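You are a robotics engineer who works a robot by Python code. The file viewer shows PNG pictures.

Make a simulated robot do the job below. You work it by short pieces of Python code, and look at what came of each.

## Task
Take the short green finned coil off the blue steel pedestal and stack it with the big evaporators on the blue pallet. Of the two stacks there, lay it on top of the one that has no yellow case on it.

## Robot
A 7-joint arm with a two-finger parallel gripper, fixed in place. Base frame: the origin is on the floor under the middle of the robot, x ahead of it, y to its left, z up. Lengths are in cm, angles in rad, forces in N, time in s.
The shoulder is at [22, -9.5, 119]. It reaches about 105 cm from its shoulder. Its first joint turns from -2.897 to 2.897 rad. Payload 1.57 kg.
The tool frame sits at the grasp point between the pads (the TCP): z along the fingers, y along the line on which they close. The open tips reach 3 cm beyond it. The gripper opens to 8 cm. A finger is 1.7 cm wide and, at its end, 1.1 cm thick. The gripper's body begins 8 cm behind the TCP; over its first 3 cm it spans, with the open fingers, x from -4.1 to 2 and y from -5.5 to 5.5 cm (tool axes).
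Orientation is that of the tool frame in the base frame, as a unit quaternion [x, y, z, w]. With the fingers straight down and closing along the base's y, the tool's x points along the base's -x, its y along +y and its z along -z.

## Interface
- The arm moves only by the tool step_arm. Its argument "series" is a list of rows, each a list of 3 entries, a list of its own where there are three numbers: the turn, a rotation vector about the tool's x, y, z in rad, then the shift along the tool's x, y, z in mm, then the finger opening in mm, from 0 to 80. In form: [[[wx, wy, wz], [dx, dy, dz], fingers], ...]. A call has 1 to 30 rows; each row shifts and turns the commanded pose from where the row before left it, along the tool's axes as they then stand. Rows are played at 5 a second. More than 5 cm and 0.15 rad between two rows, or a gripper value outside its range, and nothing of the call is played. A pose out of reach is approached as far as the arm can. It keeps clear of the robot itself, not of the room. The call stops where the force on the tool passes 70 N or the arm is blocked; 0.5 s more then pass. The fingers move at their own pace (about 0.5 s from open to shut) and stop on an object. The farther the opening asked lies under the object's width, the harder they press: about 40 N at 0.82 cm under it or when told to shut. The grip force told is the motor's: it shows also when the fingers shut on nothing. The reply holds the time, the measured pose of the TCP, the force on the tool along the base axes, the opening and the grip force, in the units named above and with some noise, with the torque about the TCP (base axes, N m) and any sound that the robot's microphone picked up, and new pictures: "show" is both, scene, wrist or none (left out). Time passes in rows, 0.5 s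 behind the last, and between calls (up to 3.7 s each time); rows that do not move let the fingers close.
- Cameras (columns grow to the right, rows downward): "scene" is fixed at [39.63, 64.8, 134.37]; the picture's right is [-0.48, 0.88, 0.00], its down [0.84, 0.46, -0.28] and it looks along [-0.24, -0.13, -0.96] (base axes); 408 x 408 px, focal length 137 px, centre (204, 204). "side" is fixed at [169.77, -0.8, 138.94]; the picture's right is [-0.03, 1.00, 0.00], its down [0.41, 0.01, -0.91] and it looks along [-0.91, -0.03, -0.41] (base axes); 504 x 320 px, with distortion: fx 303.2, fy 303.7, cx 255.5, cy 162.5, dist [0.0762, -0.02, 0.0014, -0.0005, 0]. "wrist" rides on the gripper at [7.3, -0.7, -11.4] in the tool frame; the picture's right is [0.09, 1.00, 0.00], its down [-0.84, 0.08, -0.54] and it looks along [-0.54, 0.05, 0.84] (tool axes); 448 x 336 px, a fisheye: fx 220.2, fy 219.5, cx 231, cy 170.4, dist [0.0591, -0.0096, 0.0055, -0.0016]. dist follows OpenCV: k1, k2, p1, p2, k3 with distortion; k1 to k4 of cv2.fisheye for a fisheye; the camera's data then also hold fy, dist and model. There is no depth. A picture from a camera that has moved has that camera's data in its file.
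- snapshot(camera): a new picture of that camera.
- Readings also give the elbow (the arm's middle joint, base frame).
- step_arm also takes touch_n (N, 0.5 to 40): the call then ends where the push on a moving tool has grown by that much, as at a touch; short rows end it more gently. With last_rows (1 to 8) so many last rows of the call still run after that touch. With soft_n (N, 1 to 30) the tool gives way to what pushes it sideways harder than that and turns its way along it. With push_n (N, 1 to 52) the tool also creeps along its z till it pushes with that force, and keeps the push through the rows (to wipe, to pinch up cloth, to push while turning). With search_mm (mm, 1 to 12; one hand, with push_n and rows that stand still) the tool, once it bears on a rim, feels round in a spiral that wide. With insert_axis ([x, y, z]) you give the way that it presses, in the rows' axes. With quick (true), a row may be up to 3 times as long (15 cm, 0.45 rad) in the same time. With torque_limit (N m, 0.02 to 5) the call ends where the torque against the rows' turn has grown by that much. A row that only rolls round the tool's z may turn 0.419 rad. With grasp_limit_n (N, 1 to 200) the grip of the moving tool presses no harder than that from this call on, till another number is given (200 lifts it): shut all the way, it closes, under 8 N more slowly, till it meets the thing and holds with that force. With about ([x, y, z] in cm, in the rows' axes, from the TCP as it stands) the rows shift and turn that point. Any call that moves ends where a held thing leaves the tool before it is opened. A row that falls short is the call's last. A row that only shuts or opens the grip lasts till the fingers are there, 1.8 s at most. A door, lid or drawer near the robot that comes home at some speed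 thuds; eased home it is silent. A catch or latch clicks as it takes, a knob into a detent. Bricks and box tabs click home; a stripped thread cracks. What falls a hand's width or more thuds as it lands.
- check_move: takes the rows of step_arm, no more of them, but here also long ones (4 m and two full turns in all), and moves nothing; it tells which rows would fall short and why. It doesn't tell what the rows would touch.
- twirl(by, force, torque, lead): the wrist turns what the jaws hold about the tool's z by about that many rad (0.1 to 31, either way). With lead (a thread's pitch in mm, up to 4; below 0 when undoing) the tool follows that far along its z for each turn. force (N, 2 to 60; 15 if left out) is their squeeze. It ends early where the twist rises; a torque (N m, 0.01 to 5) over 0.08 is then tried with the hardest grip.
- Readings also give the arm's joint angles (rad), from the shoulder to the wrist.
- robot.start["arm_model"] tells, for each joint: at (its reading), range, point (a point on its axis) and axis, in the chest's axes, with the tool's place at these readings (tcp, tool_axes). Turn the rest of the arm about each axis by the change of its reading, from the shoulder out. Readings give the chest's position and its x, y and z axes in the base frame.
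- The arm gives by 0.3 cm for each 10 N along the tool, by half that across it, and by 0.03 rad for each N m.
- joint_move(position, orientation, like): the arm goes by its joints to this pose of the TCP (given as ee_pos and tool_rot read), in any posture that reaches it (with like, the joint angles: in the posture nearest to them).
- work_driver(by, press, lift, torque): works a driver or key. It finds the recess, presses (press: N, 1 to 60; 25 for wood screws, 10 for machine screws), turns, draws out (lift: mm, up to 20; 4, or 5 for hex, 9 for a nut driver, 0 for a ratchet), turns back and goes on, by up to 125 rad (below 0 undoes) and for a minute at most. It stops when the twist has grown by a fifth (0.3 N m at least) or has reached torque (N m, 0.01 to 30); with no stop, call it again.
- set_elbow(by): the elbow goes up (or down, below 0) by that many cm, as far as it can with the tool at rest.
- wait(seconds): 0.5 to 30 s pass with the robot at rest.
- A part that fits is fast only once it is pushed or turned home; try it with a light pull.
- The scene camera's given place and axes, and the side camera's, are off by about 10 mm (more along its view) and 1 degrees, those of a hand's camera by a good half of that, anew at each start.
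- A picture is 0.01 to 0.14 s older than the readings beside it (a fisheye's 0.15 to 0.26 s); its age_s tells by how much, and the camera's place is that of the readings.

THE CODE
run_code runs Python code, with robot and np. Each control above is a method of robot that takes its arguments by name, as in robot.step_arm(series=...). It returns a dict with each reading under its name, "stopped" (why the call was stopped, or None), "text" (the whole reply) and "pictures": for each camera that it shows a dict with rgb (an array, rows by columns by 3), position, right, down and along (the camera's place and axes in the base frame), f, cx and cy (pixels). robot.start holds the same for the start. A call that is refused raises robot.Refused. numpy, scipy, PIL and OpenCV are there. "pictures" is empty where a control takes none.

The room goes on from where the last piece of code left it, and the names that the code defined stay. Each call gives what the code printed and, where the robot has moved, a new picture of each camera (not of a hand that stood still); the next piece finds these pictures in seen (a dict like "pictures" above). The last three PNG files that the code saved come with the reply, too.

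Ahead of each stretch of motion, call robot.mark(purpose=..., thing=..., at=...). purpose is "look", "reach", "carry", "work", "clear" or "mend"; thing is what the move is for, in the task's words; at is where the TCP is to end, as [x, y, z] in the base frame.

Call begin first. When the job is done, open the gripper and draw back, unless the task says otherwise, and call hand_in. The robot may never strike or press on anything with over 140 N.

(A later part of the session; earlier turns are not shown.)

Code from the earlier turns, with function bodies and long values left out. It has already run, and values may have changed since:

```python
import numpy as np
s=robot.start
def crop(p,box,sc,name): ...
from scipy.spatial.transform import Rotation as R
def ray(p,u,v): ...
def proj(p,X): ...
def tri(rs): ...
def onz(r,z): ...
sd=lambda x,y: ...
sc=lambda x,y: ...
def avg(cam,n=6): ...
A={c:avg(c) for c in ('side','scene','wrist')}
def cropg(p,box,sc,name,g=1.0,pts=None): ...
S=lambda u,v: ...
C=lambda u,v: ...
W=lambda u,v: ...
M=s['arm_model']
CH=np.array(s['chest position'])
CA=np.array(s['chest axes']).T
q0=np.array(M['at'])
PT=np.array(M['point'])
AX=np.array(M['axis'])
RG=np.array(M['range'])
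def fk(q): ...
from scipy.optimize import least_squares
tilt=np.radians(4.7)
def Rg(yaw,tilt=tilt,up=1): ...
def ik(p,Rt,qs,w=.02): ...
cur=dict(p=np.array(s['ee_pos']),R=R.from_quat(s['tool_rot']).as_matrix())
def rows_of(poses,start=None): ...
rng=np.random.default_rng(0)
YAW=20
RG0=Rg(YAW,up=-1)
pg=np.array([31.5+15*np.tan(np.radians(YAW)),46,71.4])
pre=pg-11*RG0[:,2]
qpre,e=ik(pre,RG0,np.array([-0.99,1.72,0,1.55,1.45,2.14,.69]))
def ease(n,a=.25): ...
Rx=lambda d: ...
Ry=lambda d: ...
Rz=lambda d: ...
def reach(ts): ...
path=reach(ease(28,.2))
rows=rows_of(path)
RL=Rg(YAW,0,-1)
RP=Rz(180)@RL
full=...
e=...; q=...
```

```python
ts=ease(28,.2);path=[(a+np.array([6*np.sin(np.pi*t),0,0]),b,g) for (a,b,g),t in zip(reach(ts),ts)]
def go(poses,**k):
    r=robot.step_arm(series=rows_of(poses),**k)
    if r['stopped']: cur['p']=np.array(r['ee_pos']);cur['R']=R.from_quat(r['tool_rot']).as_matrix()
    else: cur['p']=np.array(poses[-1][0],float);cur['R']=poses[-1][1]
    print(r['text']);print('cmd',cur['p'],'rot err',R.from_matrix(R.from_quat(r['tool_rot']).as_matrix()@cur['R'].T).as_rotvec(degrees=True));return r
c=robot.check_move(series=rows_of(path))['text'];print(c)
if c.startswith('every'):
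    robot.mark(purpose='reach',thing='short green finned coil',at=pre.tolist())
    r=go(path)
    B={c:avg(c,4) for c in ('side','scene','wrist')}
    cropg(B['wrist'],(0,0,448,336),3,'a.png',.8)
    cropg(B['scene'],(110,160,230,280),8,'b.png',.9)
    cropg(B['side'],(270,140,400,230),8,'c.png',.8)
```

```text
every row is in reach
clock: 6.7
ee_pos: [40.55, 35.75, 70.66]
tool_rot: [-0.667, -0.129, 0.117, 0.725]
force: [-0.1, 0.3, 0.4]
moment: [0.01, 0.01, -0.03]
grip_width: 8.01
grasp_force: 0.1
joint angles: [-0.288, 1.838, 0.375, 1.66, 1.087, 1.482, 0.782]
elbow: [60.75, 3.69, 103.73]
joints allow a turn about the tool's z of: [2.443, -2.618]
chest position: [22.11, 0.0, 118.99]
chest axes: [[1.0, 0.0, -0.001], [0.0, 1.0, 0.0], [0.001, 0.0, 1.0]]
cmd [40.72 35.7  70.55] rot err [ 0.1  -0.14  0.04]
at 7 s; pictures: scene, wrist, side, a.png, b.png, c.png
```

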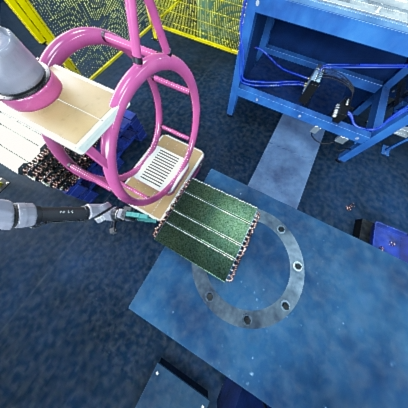

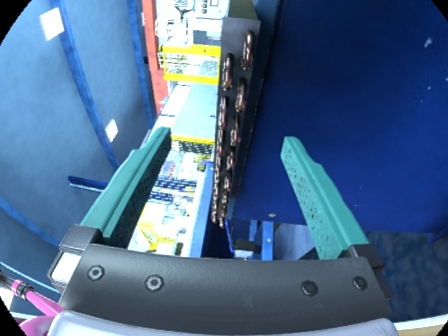

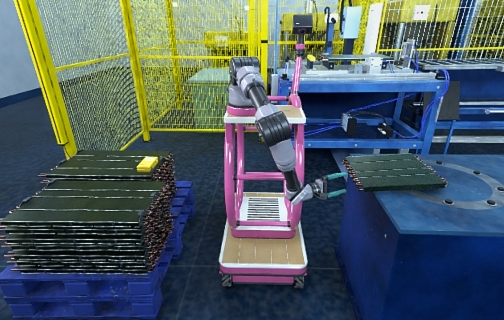

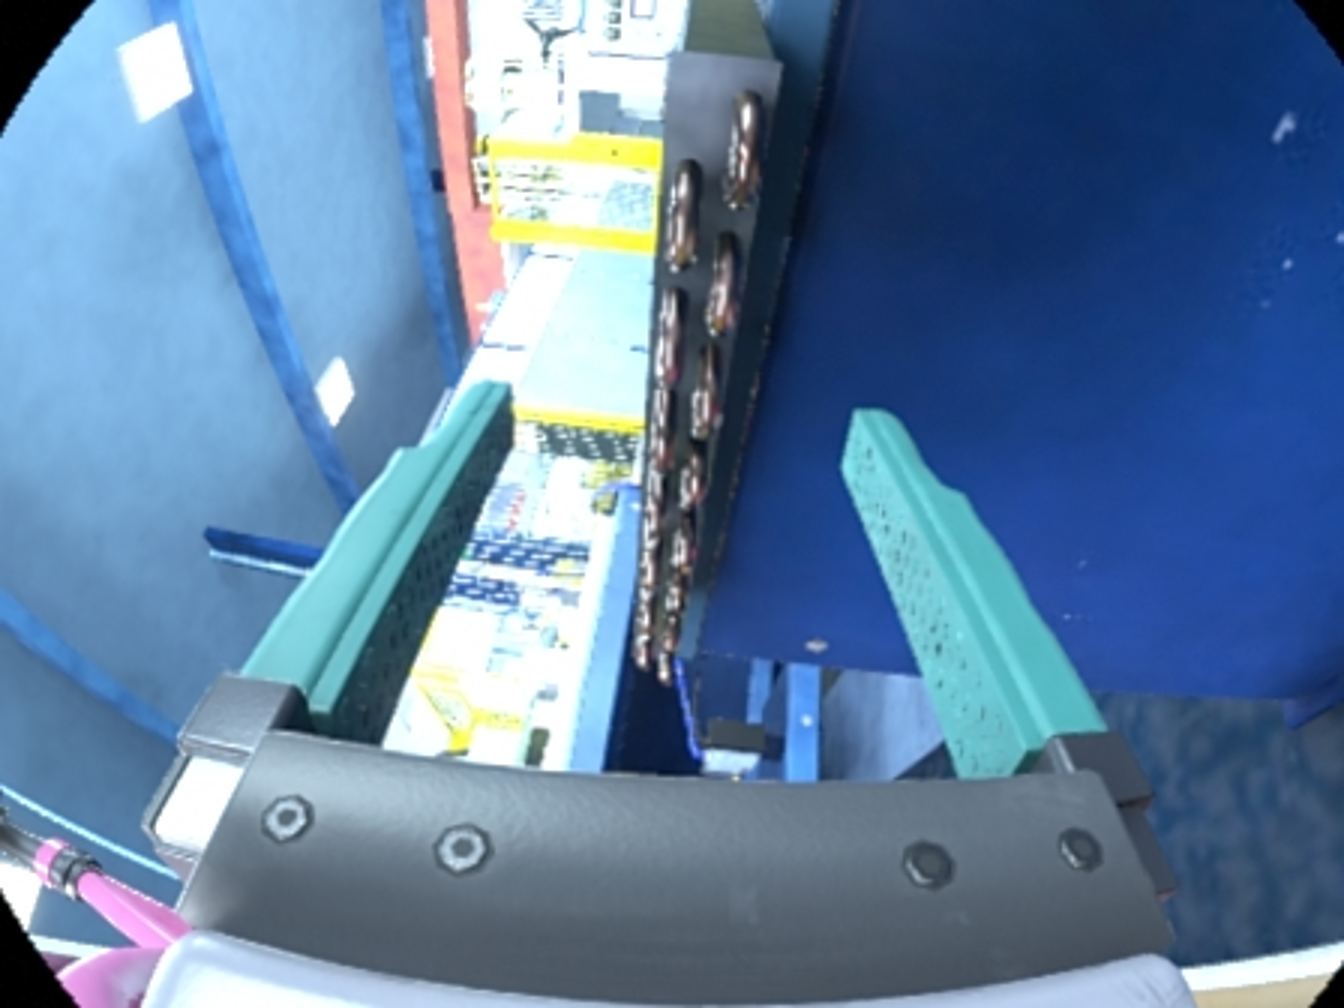

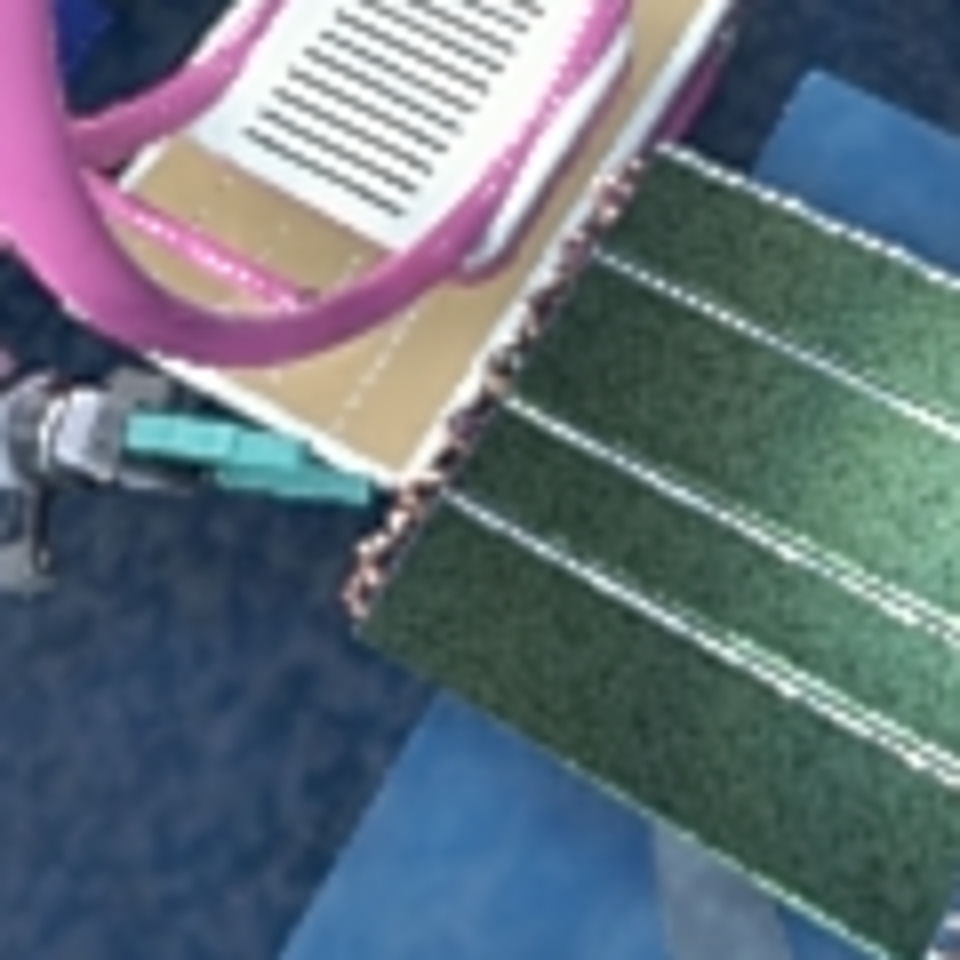

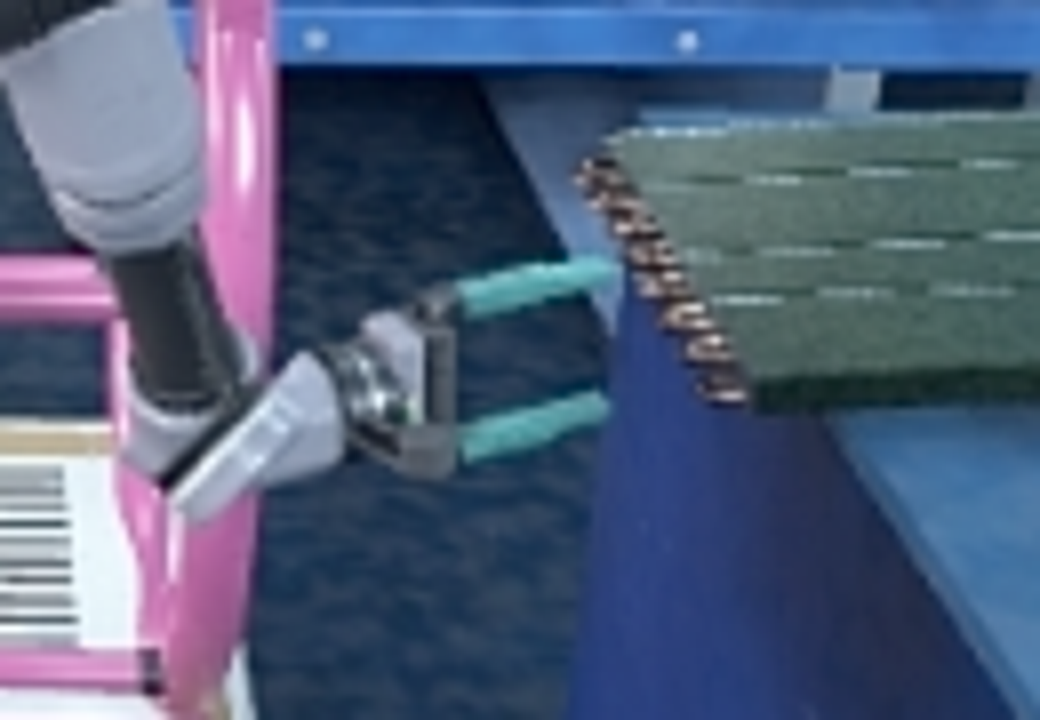

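```python
pm=np.array(r['ee_pos']);Rm=R.from_quat(r['tool_rot']).as_matrix()
T=lambda *v:pm+Rm@np.array(v)
def fingers(w=4):
    L=[]
    for sg in(-1,1):
        L.append([T(-.85,sg*w,3),T(.85,sg*w,3),T(.85,sg*(w+1.1),3),T(-.85,sg*(w+1.1),3),T(-.85,sg*w,3)])
        L.append([T(.85,sg*w,z) for z in np.linspace(3,-8,8)])
    return L
W=lambda u,v:ray(B['wrist'],u/3-.5,v/3-.5)
print('corner top',tri([W(668,53),C(110+355/8,160+630/8)]),tri([W(668,53),S(270+750/8,140+378/8)]))
print('corner bot',tri([W(782,62),S(270+750/8,140+412/8)]))
print('upper tip',tri([C(110+305/8,160+455/8),S(270+620/8,140+270/8)]),T(0,-4.55,3))
print('lower tip',tri([C(110+372/8,160+490/8),S(270+610/8,140+403/8)]),T(0,4.55,3))
print('screw',tri([W(817,645),ray(A['wrist'],1211/3-.5,163/3-.5)]),tri([ray(A['wrist'],1220/3-.5,339/3-.5),sd(392,635)]),tri([W(1283,127),ray(A['wrist'],1211/3-.5,163/3-.5)]))
def ony(r,y):
    o,d=r;return (o+d*(y-o[1])/d[1]).round(2)
for y in (43.5,44,44.5):print(y,[ony(W(*u),y) for u in [(668,53),(782,62),(648,400),(716,420)]])
print([ony(W(*u),49.6) for u in [(838,0),(790,240),(700,640),(680,655),(700,657)]])
cropg(B['wrist'],(120,0,340,260),5,'a.png',.7,fingers())
cropg(B['scene'],(120,190,180,250),16,'b.png',.9,fingers())
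cropg(B['side'],(315,155,385,205),14,'c.png',.8,fingers())
```

```text
corner top (array([47.7, 44.4, 72.8]), [0.53, 0.53]) (array([47.4, 43.8, 72.5]), [0.25, 0.25])
corner bot (array([47.3, 44.2, 70. ]), [0.04, 0.04])
upper tip (array([41.4, 37.8, 75.8]), [0.05, 0.05]) [39.51 38.18 75.43]
lower tip (array([41.4, 38.5, 66.9]), [0.24, 0.24]) [39.53 38.94 66.36]
screw (array([50.8, 29.4, 71.4]), [1.84, 1.84]) (array([63.2, 50.1, 57.9]), [0.02, 0.02]) (array([49.4, 44.1, 56.8]), [0.2, 0.2])
43.5 [array([47.35, 43.5 , 72.62]), array([47.47, 43.5 , 70.04]), array([36.2, 43.5, 72.6]), array([35.72, 43.5 , 70.26])]
44 [array([47.22, 44.  , 72.69]), array([47.35, 44.  , 70.02]), array([35.73, 44.  , 72.66]), array([35.23, 44.  , 70.25])]
44.5 [array([47.1 , 44.5 , 72.75]), array([47.23, 44.5 , 70.01]), array([35.25, 44.5 , 72.73]), array([34.74, 44.5 , 70.24])]
[array([48.25, 49.6 , 68.5 ]), array([39.54, 49.6 , 68.5 ]), array([ 7.04, 49.6 , 68.75]), array([ 3.92, 49.6 , 70.04]), array([ 4.06, 49.6 , 68.47])]
at 7 s; pictures: a.png, b.png, c.png
```

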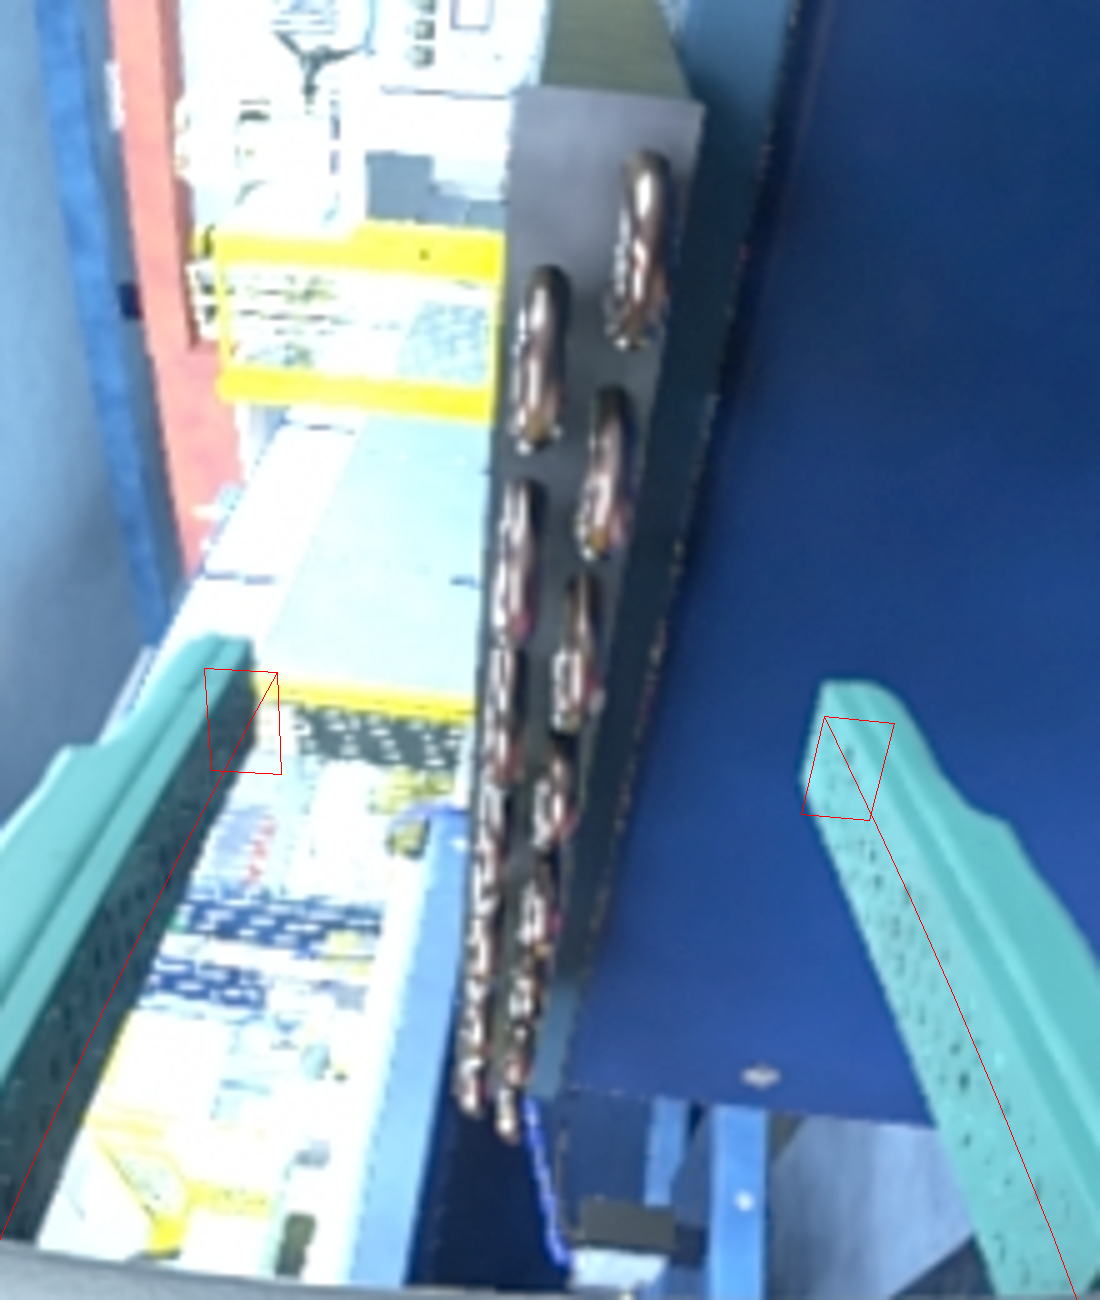

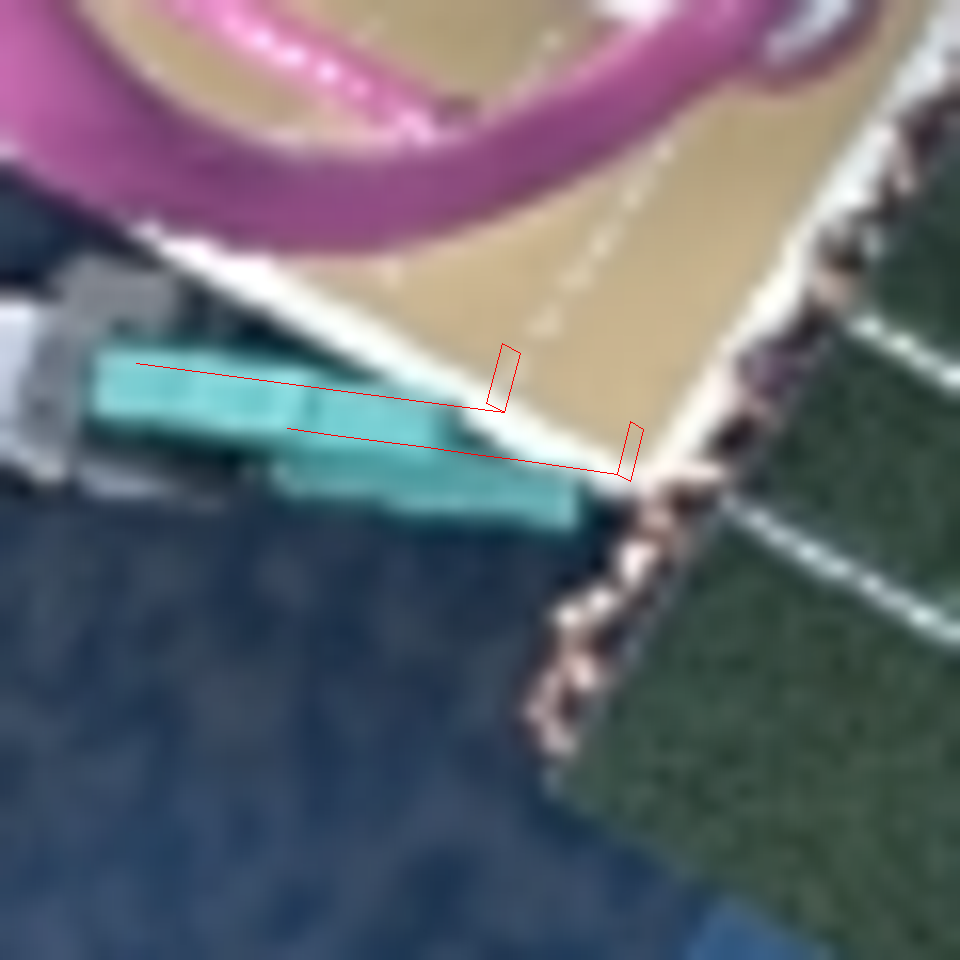

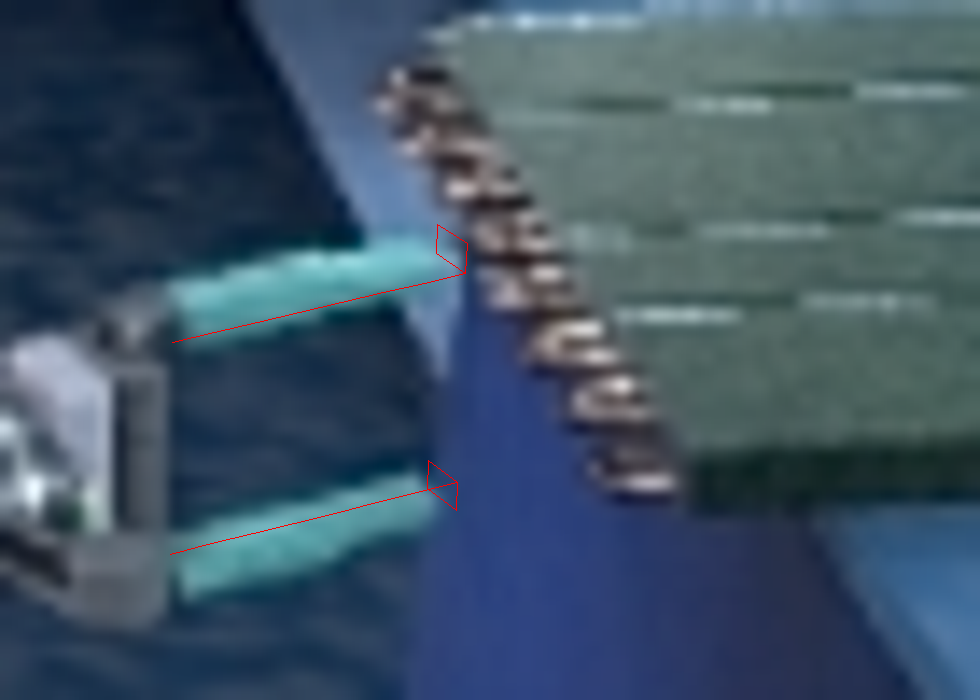

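```python
pg=np.array([35.4,46.35,71.1])
p1=pg-2*RG0[:,2]
pa=[(cur['p']+(p1-cur['p'])*t,RG0,80-20*t) for t in ease(7,.3)]
pb=[(p1+(pg-p1)*t,RG0,60) for t in np.linspace(0,1,6)[1:]]
c=robot.check_move(series=rows_of(pa+pb+[(pg+[0,0,8],RG0,60)]))['text'];print(c)
if c.startswith('every'):
    robot.mark(purpose='reach',thing='short green finned coil',at=pg.tolist())
    r=go(pa)
    if not r['stopped']: r=go(pb,touch_n=3)
    B={c:avg(c,4) for c in ('side','scene','wrist')}
    cropg(B['wrist'],(0,0,448,336),3,'a.png',.7)
    cropg(B['scene'],(130,160,270,300),7,'b.png',.9)
    cropg(B['side'],(300,140,400,210),10,'c.png',.8)
```

```text
every row is in reach
clock: 8.4
ee_pos: [36.07, 44.48, 70.97]
tool_rot: [-0.666, -0.127, 0.119, 0.725]
force: [-0.3, 0.3, -0.3]
moment: [-0.01, 0.05, 0.0]
grip_width: 6.04
grasp_force: 0.1
joint angles: [-0.45, 1.871, 0.494, 1.583, 1.251, 1.403, 0.794]
elbow: [57.73, 9.87, 102.94]
joints allow a turn about the tool's z of: [2.269, -3.84]
chest position: [22.11, 0.03, 118.99]
chest axes: [[1.0, -0.0001, -0.0009], [0.0001, 1.0, -0.0003], [0.0009, 0.0003, 1.0]]
cmd [36.08 44.48 70.95] rot err [0.12 0.19 0.07]
clock: 9.9
ee_pos: [35.23, 46.34, 71.03]
tool_rot: [-0.666, -0.127, 0.119, 0.725]
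force: [0.1, 0.5, -0.9]
moment: [-0.02, 0.0, 0.05]
grip_width: 6.04
grasp_force: 0.1
joint angles: [-0.485, 1.873, 0.517, 1.56, 1.285, 1.386, 0.805]
elbow: [56.67, 10.99, 102.82]
joints allow a turn about the tool's z of: [2.269, -3.84]
chest position: [22.11, 0.03, 118.99]
chest axes: [[1.0, 0.0, -0.0009], [0.0, 1.0, -0.0003], [0.0009, 0.0003, 1.0]]
cmd [35.4  46.35 71.1 ] rot err [0.12 0.19 0.07]
at 10 s; pictures: scene, wrist, side, a.png, b.png, c.png
```

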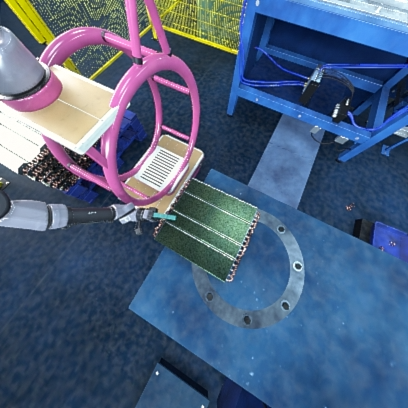

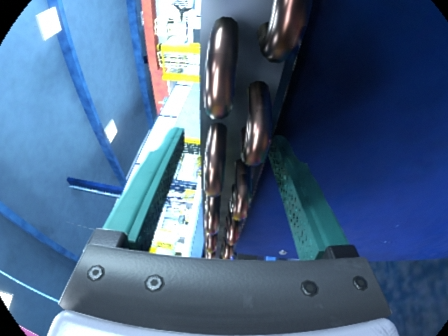

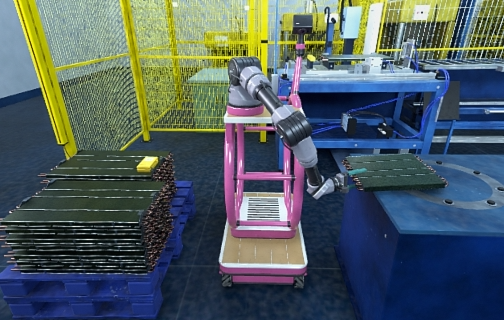

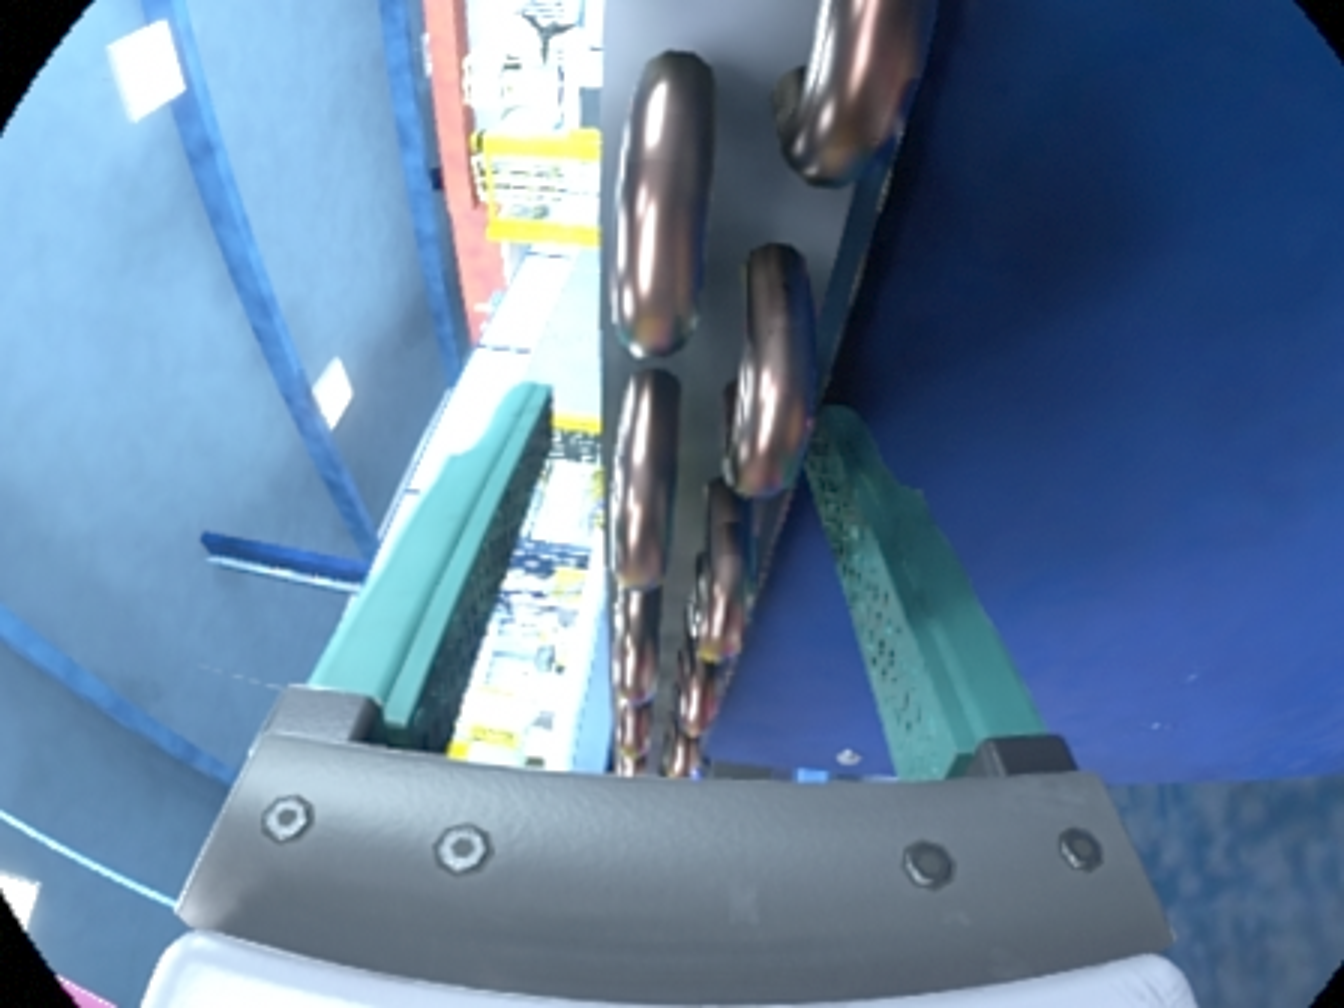

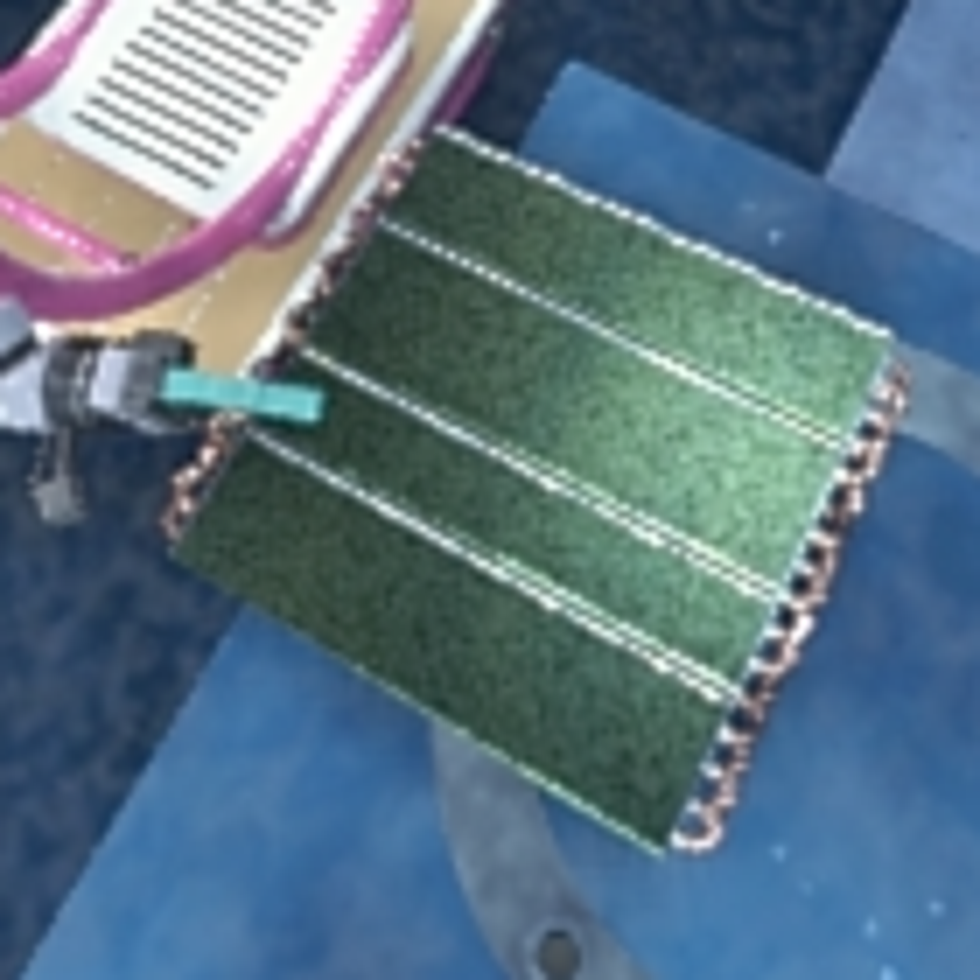

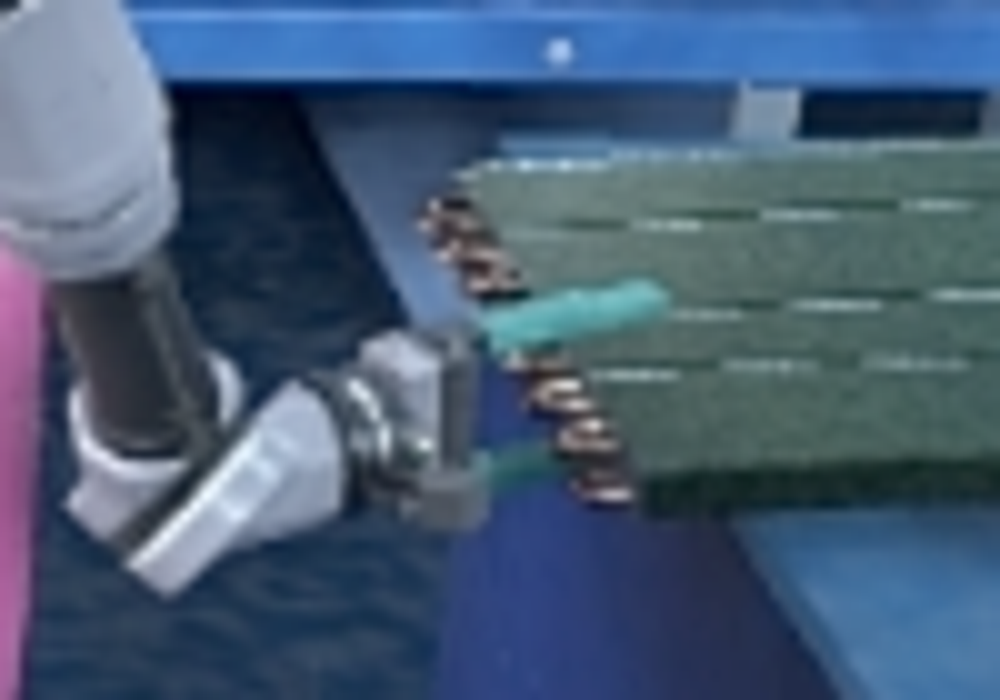

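```python
robot.mark(purpose='reach',thing='short green finned coil',at=pg.tolist())
r=go([(pg,RG0,0)]*2)
```

```text
clock: 11.3
ee_pos: [35.27, 46.39, 71.02]
tool_rot: [-0.668, -0.127, 0.118, 0.724]
force: [1.4, 1.3, -0.3]
mean force: [0.24, 0.19, 0.06]
moment: [-0.02, -0.06, 0.01]
grip_width: 2.68
grasp_force: 40.1
joint angles: [-0.487, 1.871, 0.515, 1.562, 1.29, 1.382, 0.805]
elbow: [56.68, 11.07, 102.65]
joints allow a turn about the tool's z of: [2.269, -3.84]
chest position: [22.16, 0.0, 118.93]
chest axes: [[1.0, 0.0, -0.001], [0.0, 1.0, -0.0003], [0.001, 0.0003, 1.0]]
cmd [35.4  46.35 71.1 ] rot err [-0.1   0.07 -0.03]
at 11 s; pictures: scene, wrist, side
```

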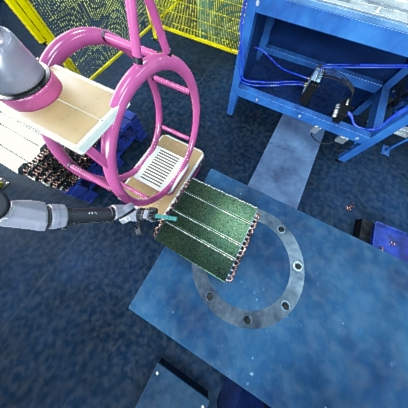

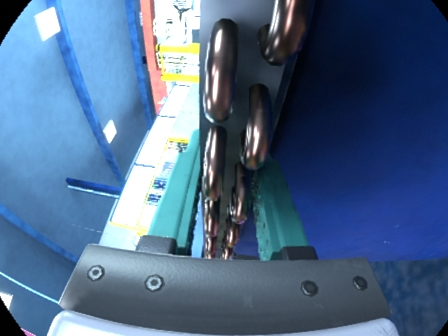

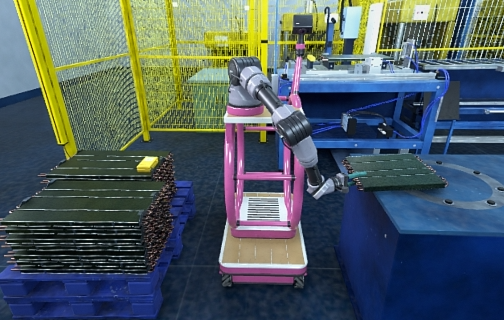

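```python
pl=pg+[0.3,-0.5,6]
robot.mark(purpose='carry',thing='short green finned coil',at=pl.tolist())
r=go([(pg+(pl-pg)*t,RG0,0) for t in ease(10,.45)])
B={c:avg(c,4) for c in ('side','scene','wrist')}
cropg(B['wrist'],(0,0,448,336),3,'a.png',.7)
cropg(B['scene'],(120,160,270,310),7,'b.png',.9)
cropg(B['side'],(300,120,460,210),7,'c.png',.8)
```

```text
clock: 14.6
ee_pos: [35.54, 45.95, 77.1]
tool_rot: [-0.67, -0.128, 0.118, 0.722]
force: [-0.5, 0.4, -12.5]
moment: [-1.84, -0.64, -0.01]
grip_width: 2.68
grasp_force: 39.7
joint angles: [-0.443, 1.747, 0.536, 1.74, 1.358, 1.347, 0.756]
elbow: [59.28, 10.71, 108.17]
joints allow a turn about the tool's z of: [2.269, -4.014]
chest position: [22.18, 0.04, 118.93]
chest axes: [[1.0, 0.0, -0.0011], [0.0, 1.0, -0.0007], [0.0011, 0.0007, 1.0]]
cmd [35.7  45.85 77.1 ] rot err [-0.41 -0.07  0.04]
at 15 s; pictures: scene, wrist, side, a.png, b.png, c.png
```

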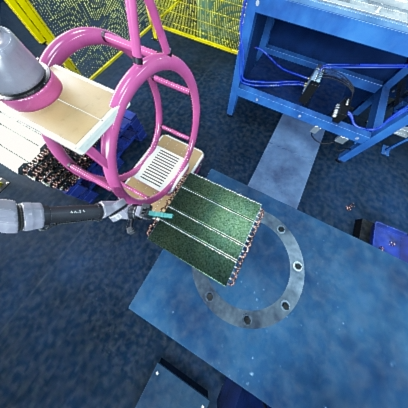

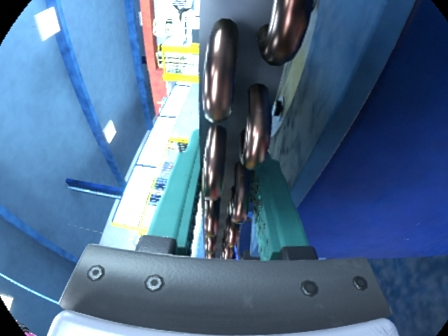

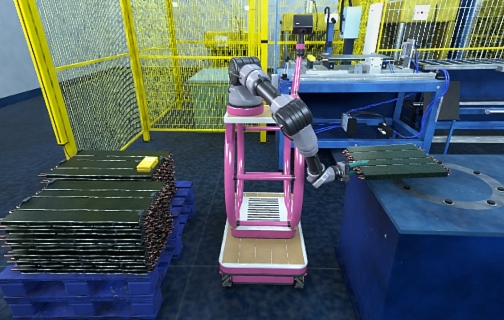

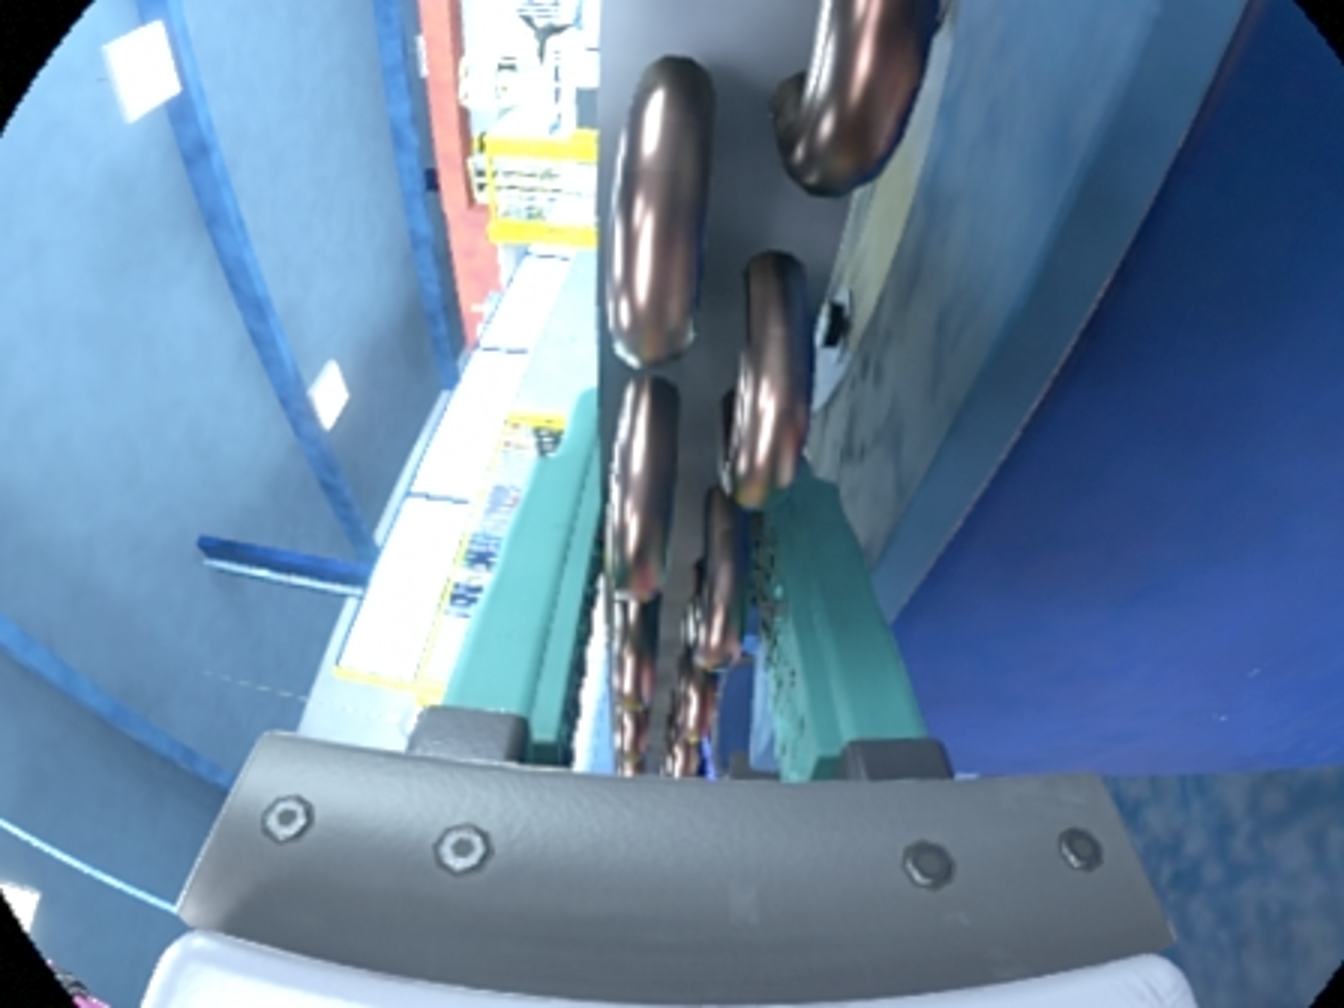

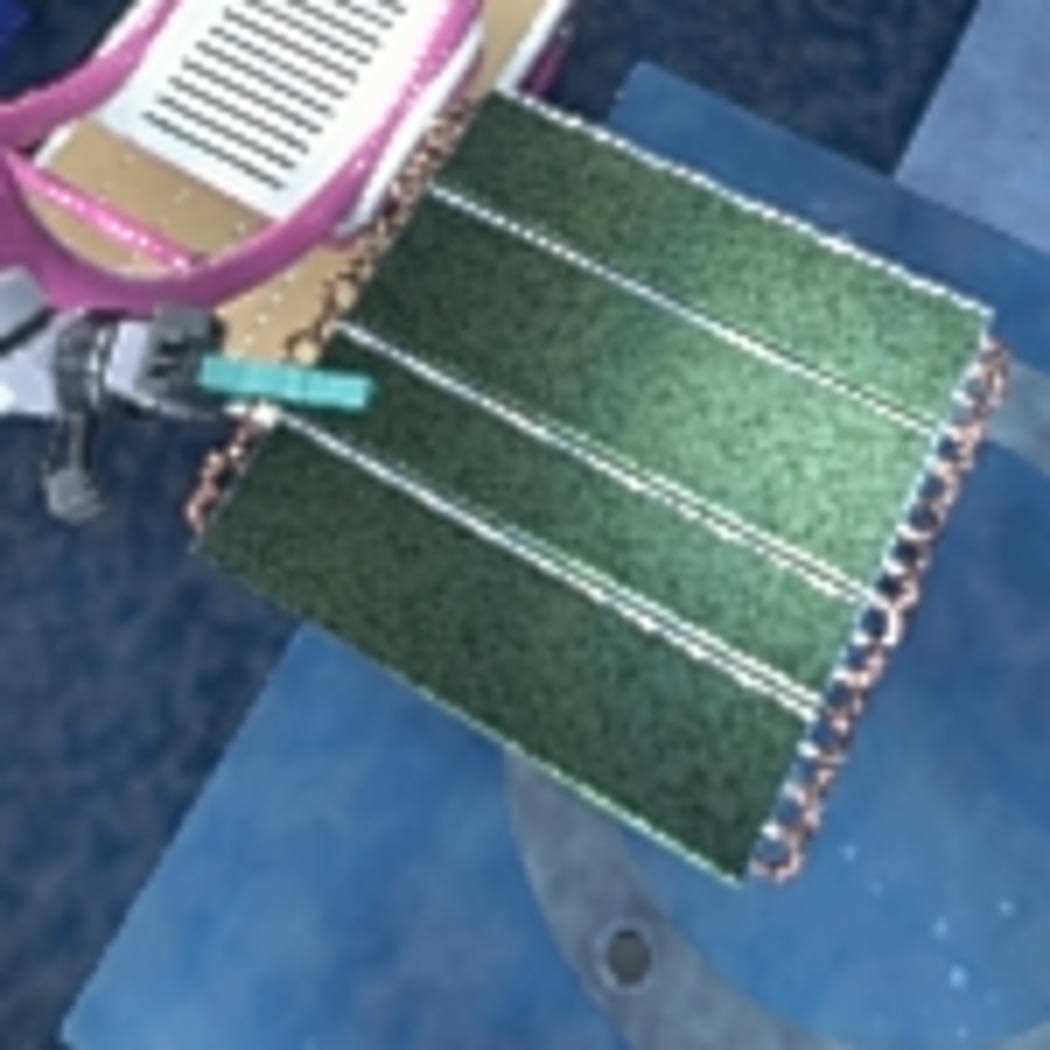

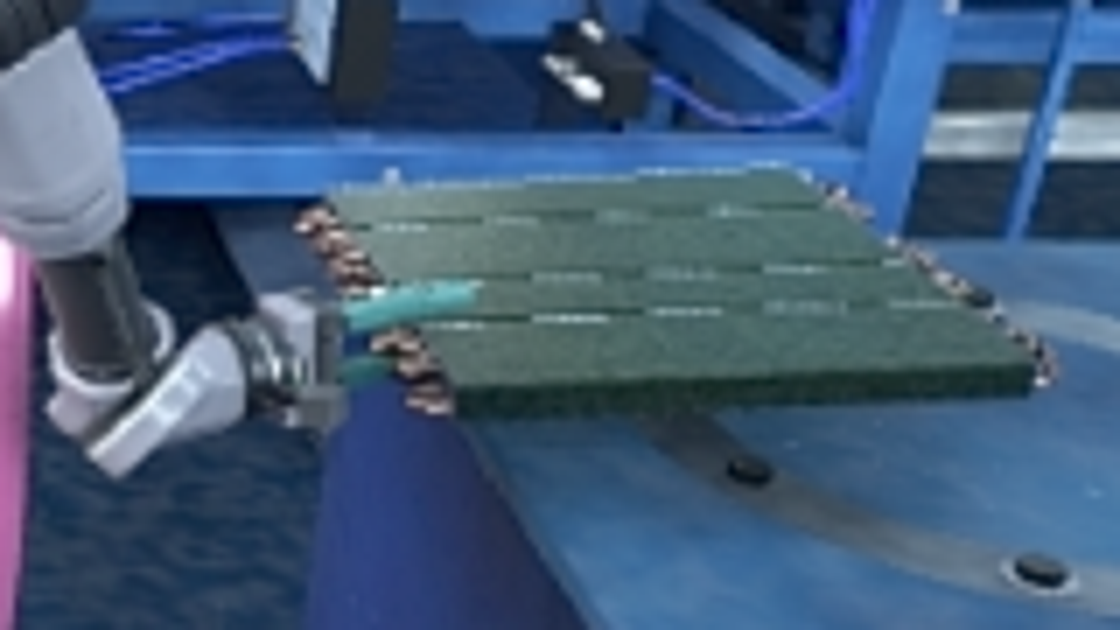

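```python
# coil in tool frame
Rc0=Rx(4.7); cc0=np.array([29.8,61.4,71.05+15*np.tan(tilt)])
cT=RG0.T@(cc0-np.array([35.27,46.39,71.02])); RcT=RG0.T@Rc0
def coilbox(p,Rt):
    c=p+Rt@cT;Rc=Rt@RcT
    return [[c+Rc@np.array([sx*16.6,sy*17,sz*1.35]) for sx,sy in((1,1),(1,-1),(-1,-1),(-1,1),(1,1))] for sz in(1,-1)]
SH=np.array([22,-9.5])
def carry(t,pe,p0=pl):
    w0=p0-22.5*RL[:,2];w1=pe-22.5*RP[:,2]
    a0,a1=[np.arctan2(*(w[:2]-SH)[::-1]) for w in(w0,w1)];r0,r1=[np.linalg.norm(w[:2]-SH) for w in(w0,w1)]
    a=a0+(a1-a0)*t;rr=r0+(r1-r0)*t-2*np.sin(np.pi*t)
    z=p0[2]+(pe[2]-p0[2])*t**3+3*np.sin(np.pi*t)
    Rl=Rz(-180*t)@RL
    return np.r_[SH+rr*np.array([np.cos(a),np.sin(a)]),z]+22.5*Rl[:,2],Rz(-180*t)@Rx(4.7*(1-t**3))@RL,0
pe=np.array([31.5,-70,70.])
path=[carry(.7*t,pe) for t in ease(30,.2)]
rows=rows_of(path);print(max(np.linalg.norm(x[0]) for x in rows),max(np.linalg.norm(x[1]) for x in rows),path[-1][0])
full=[carry(t,pe) for t in np.linspace(0,1,21)[1:]]+[([31.5,-70,65],Rx(8)@RP,0),([31.5,-68,65],Rx(35)@RP,0),([31.5,-58,65],Rx(40)@RP,0),([33.3,-52,80],Rx(40)@RP,0)]
print(robot.check_move(series=rows_of(full))['text'])
c=robot.check_move(series=rows)['text'];print(c)
if c.startswith('every'):
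    robot.mark(purpose='carry',thing='short green finned coil',at=[31.5,-70,66])
    r=go(path)
    B={c:avg(c,4) for c in ('side','scene','wrist')}
    pm=np.array(r['ee_pos']);Rm=R.from_quat(r['tool_rot']).as_matrix()
    cropg(B['wrist'],(0,0,448,336),3,'a.png',.7)
    cropg(B['scene'],(0,110,120,230),8,'b.png',.9,coilbox(pm,Rm))
    cropg(B['side'],(0,120,260,290),5,'c.png',.8,coilbox(pm,Rm))
```

```text
0.09166569822963008 47.03024238753506 [ 71.12 -42.03  77.09]
every row is in reach
every row is in reach
clock: 22.1
ee_pos: [71.03, -41.97, 77.13]
tool_rot: [0.421, -0.551, 0.579, -0.43]
force: [-0.4, -0.4, -11.9]
moment: [0.57, 2.03, -0.11]
grip_width: 2.72
grasp_force: 39.5
joint angles: [1.005, 1.602, 0.215, 1.817, 1.717, 2.061, 0.515]
elbow: [45.93, -45.7, 113.58]
joints allow a turn about the tool's z of: [2.443, -4.538]
chest position: [22.2, -0.17, 118.92]
chest axes: [[1.0, 0.0, -0.0013], [0.0, 1.0, 0.0019], [0.0013, -0.0019, 1.0]]
cmd [ 71.12 -42.03  77.09] rot err [ 0.44  0.55 -0.03]
at 22 s; pictures: scene, wrist, side, a.png, b.png, c.png
```

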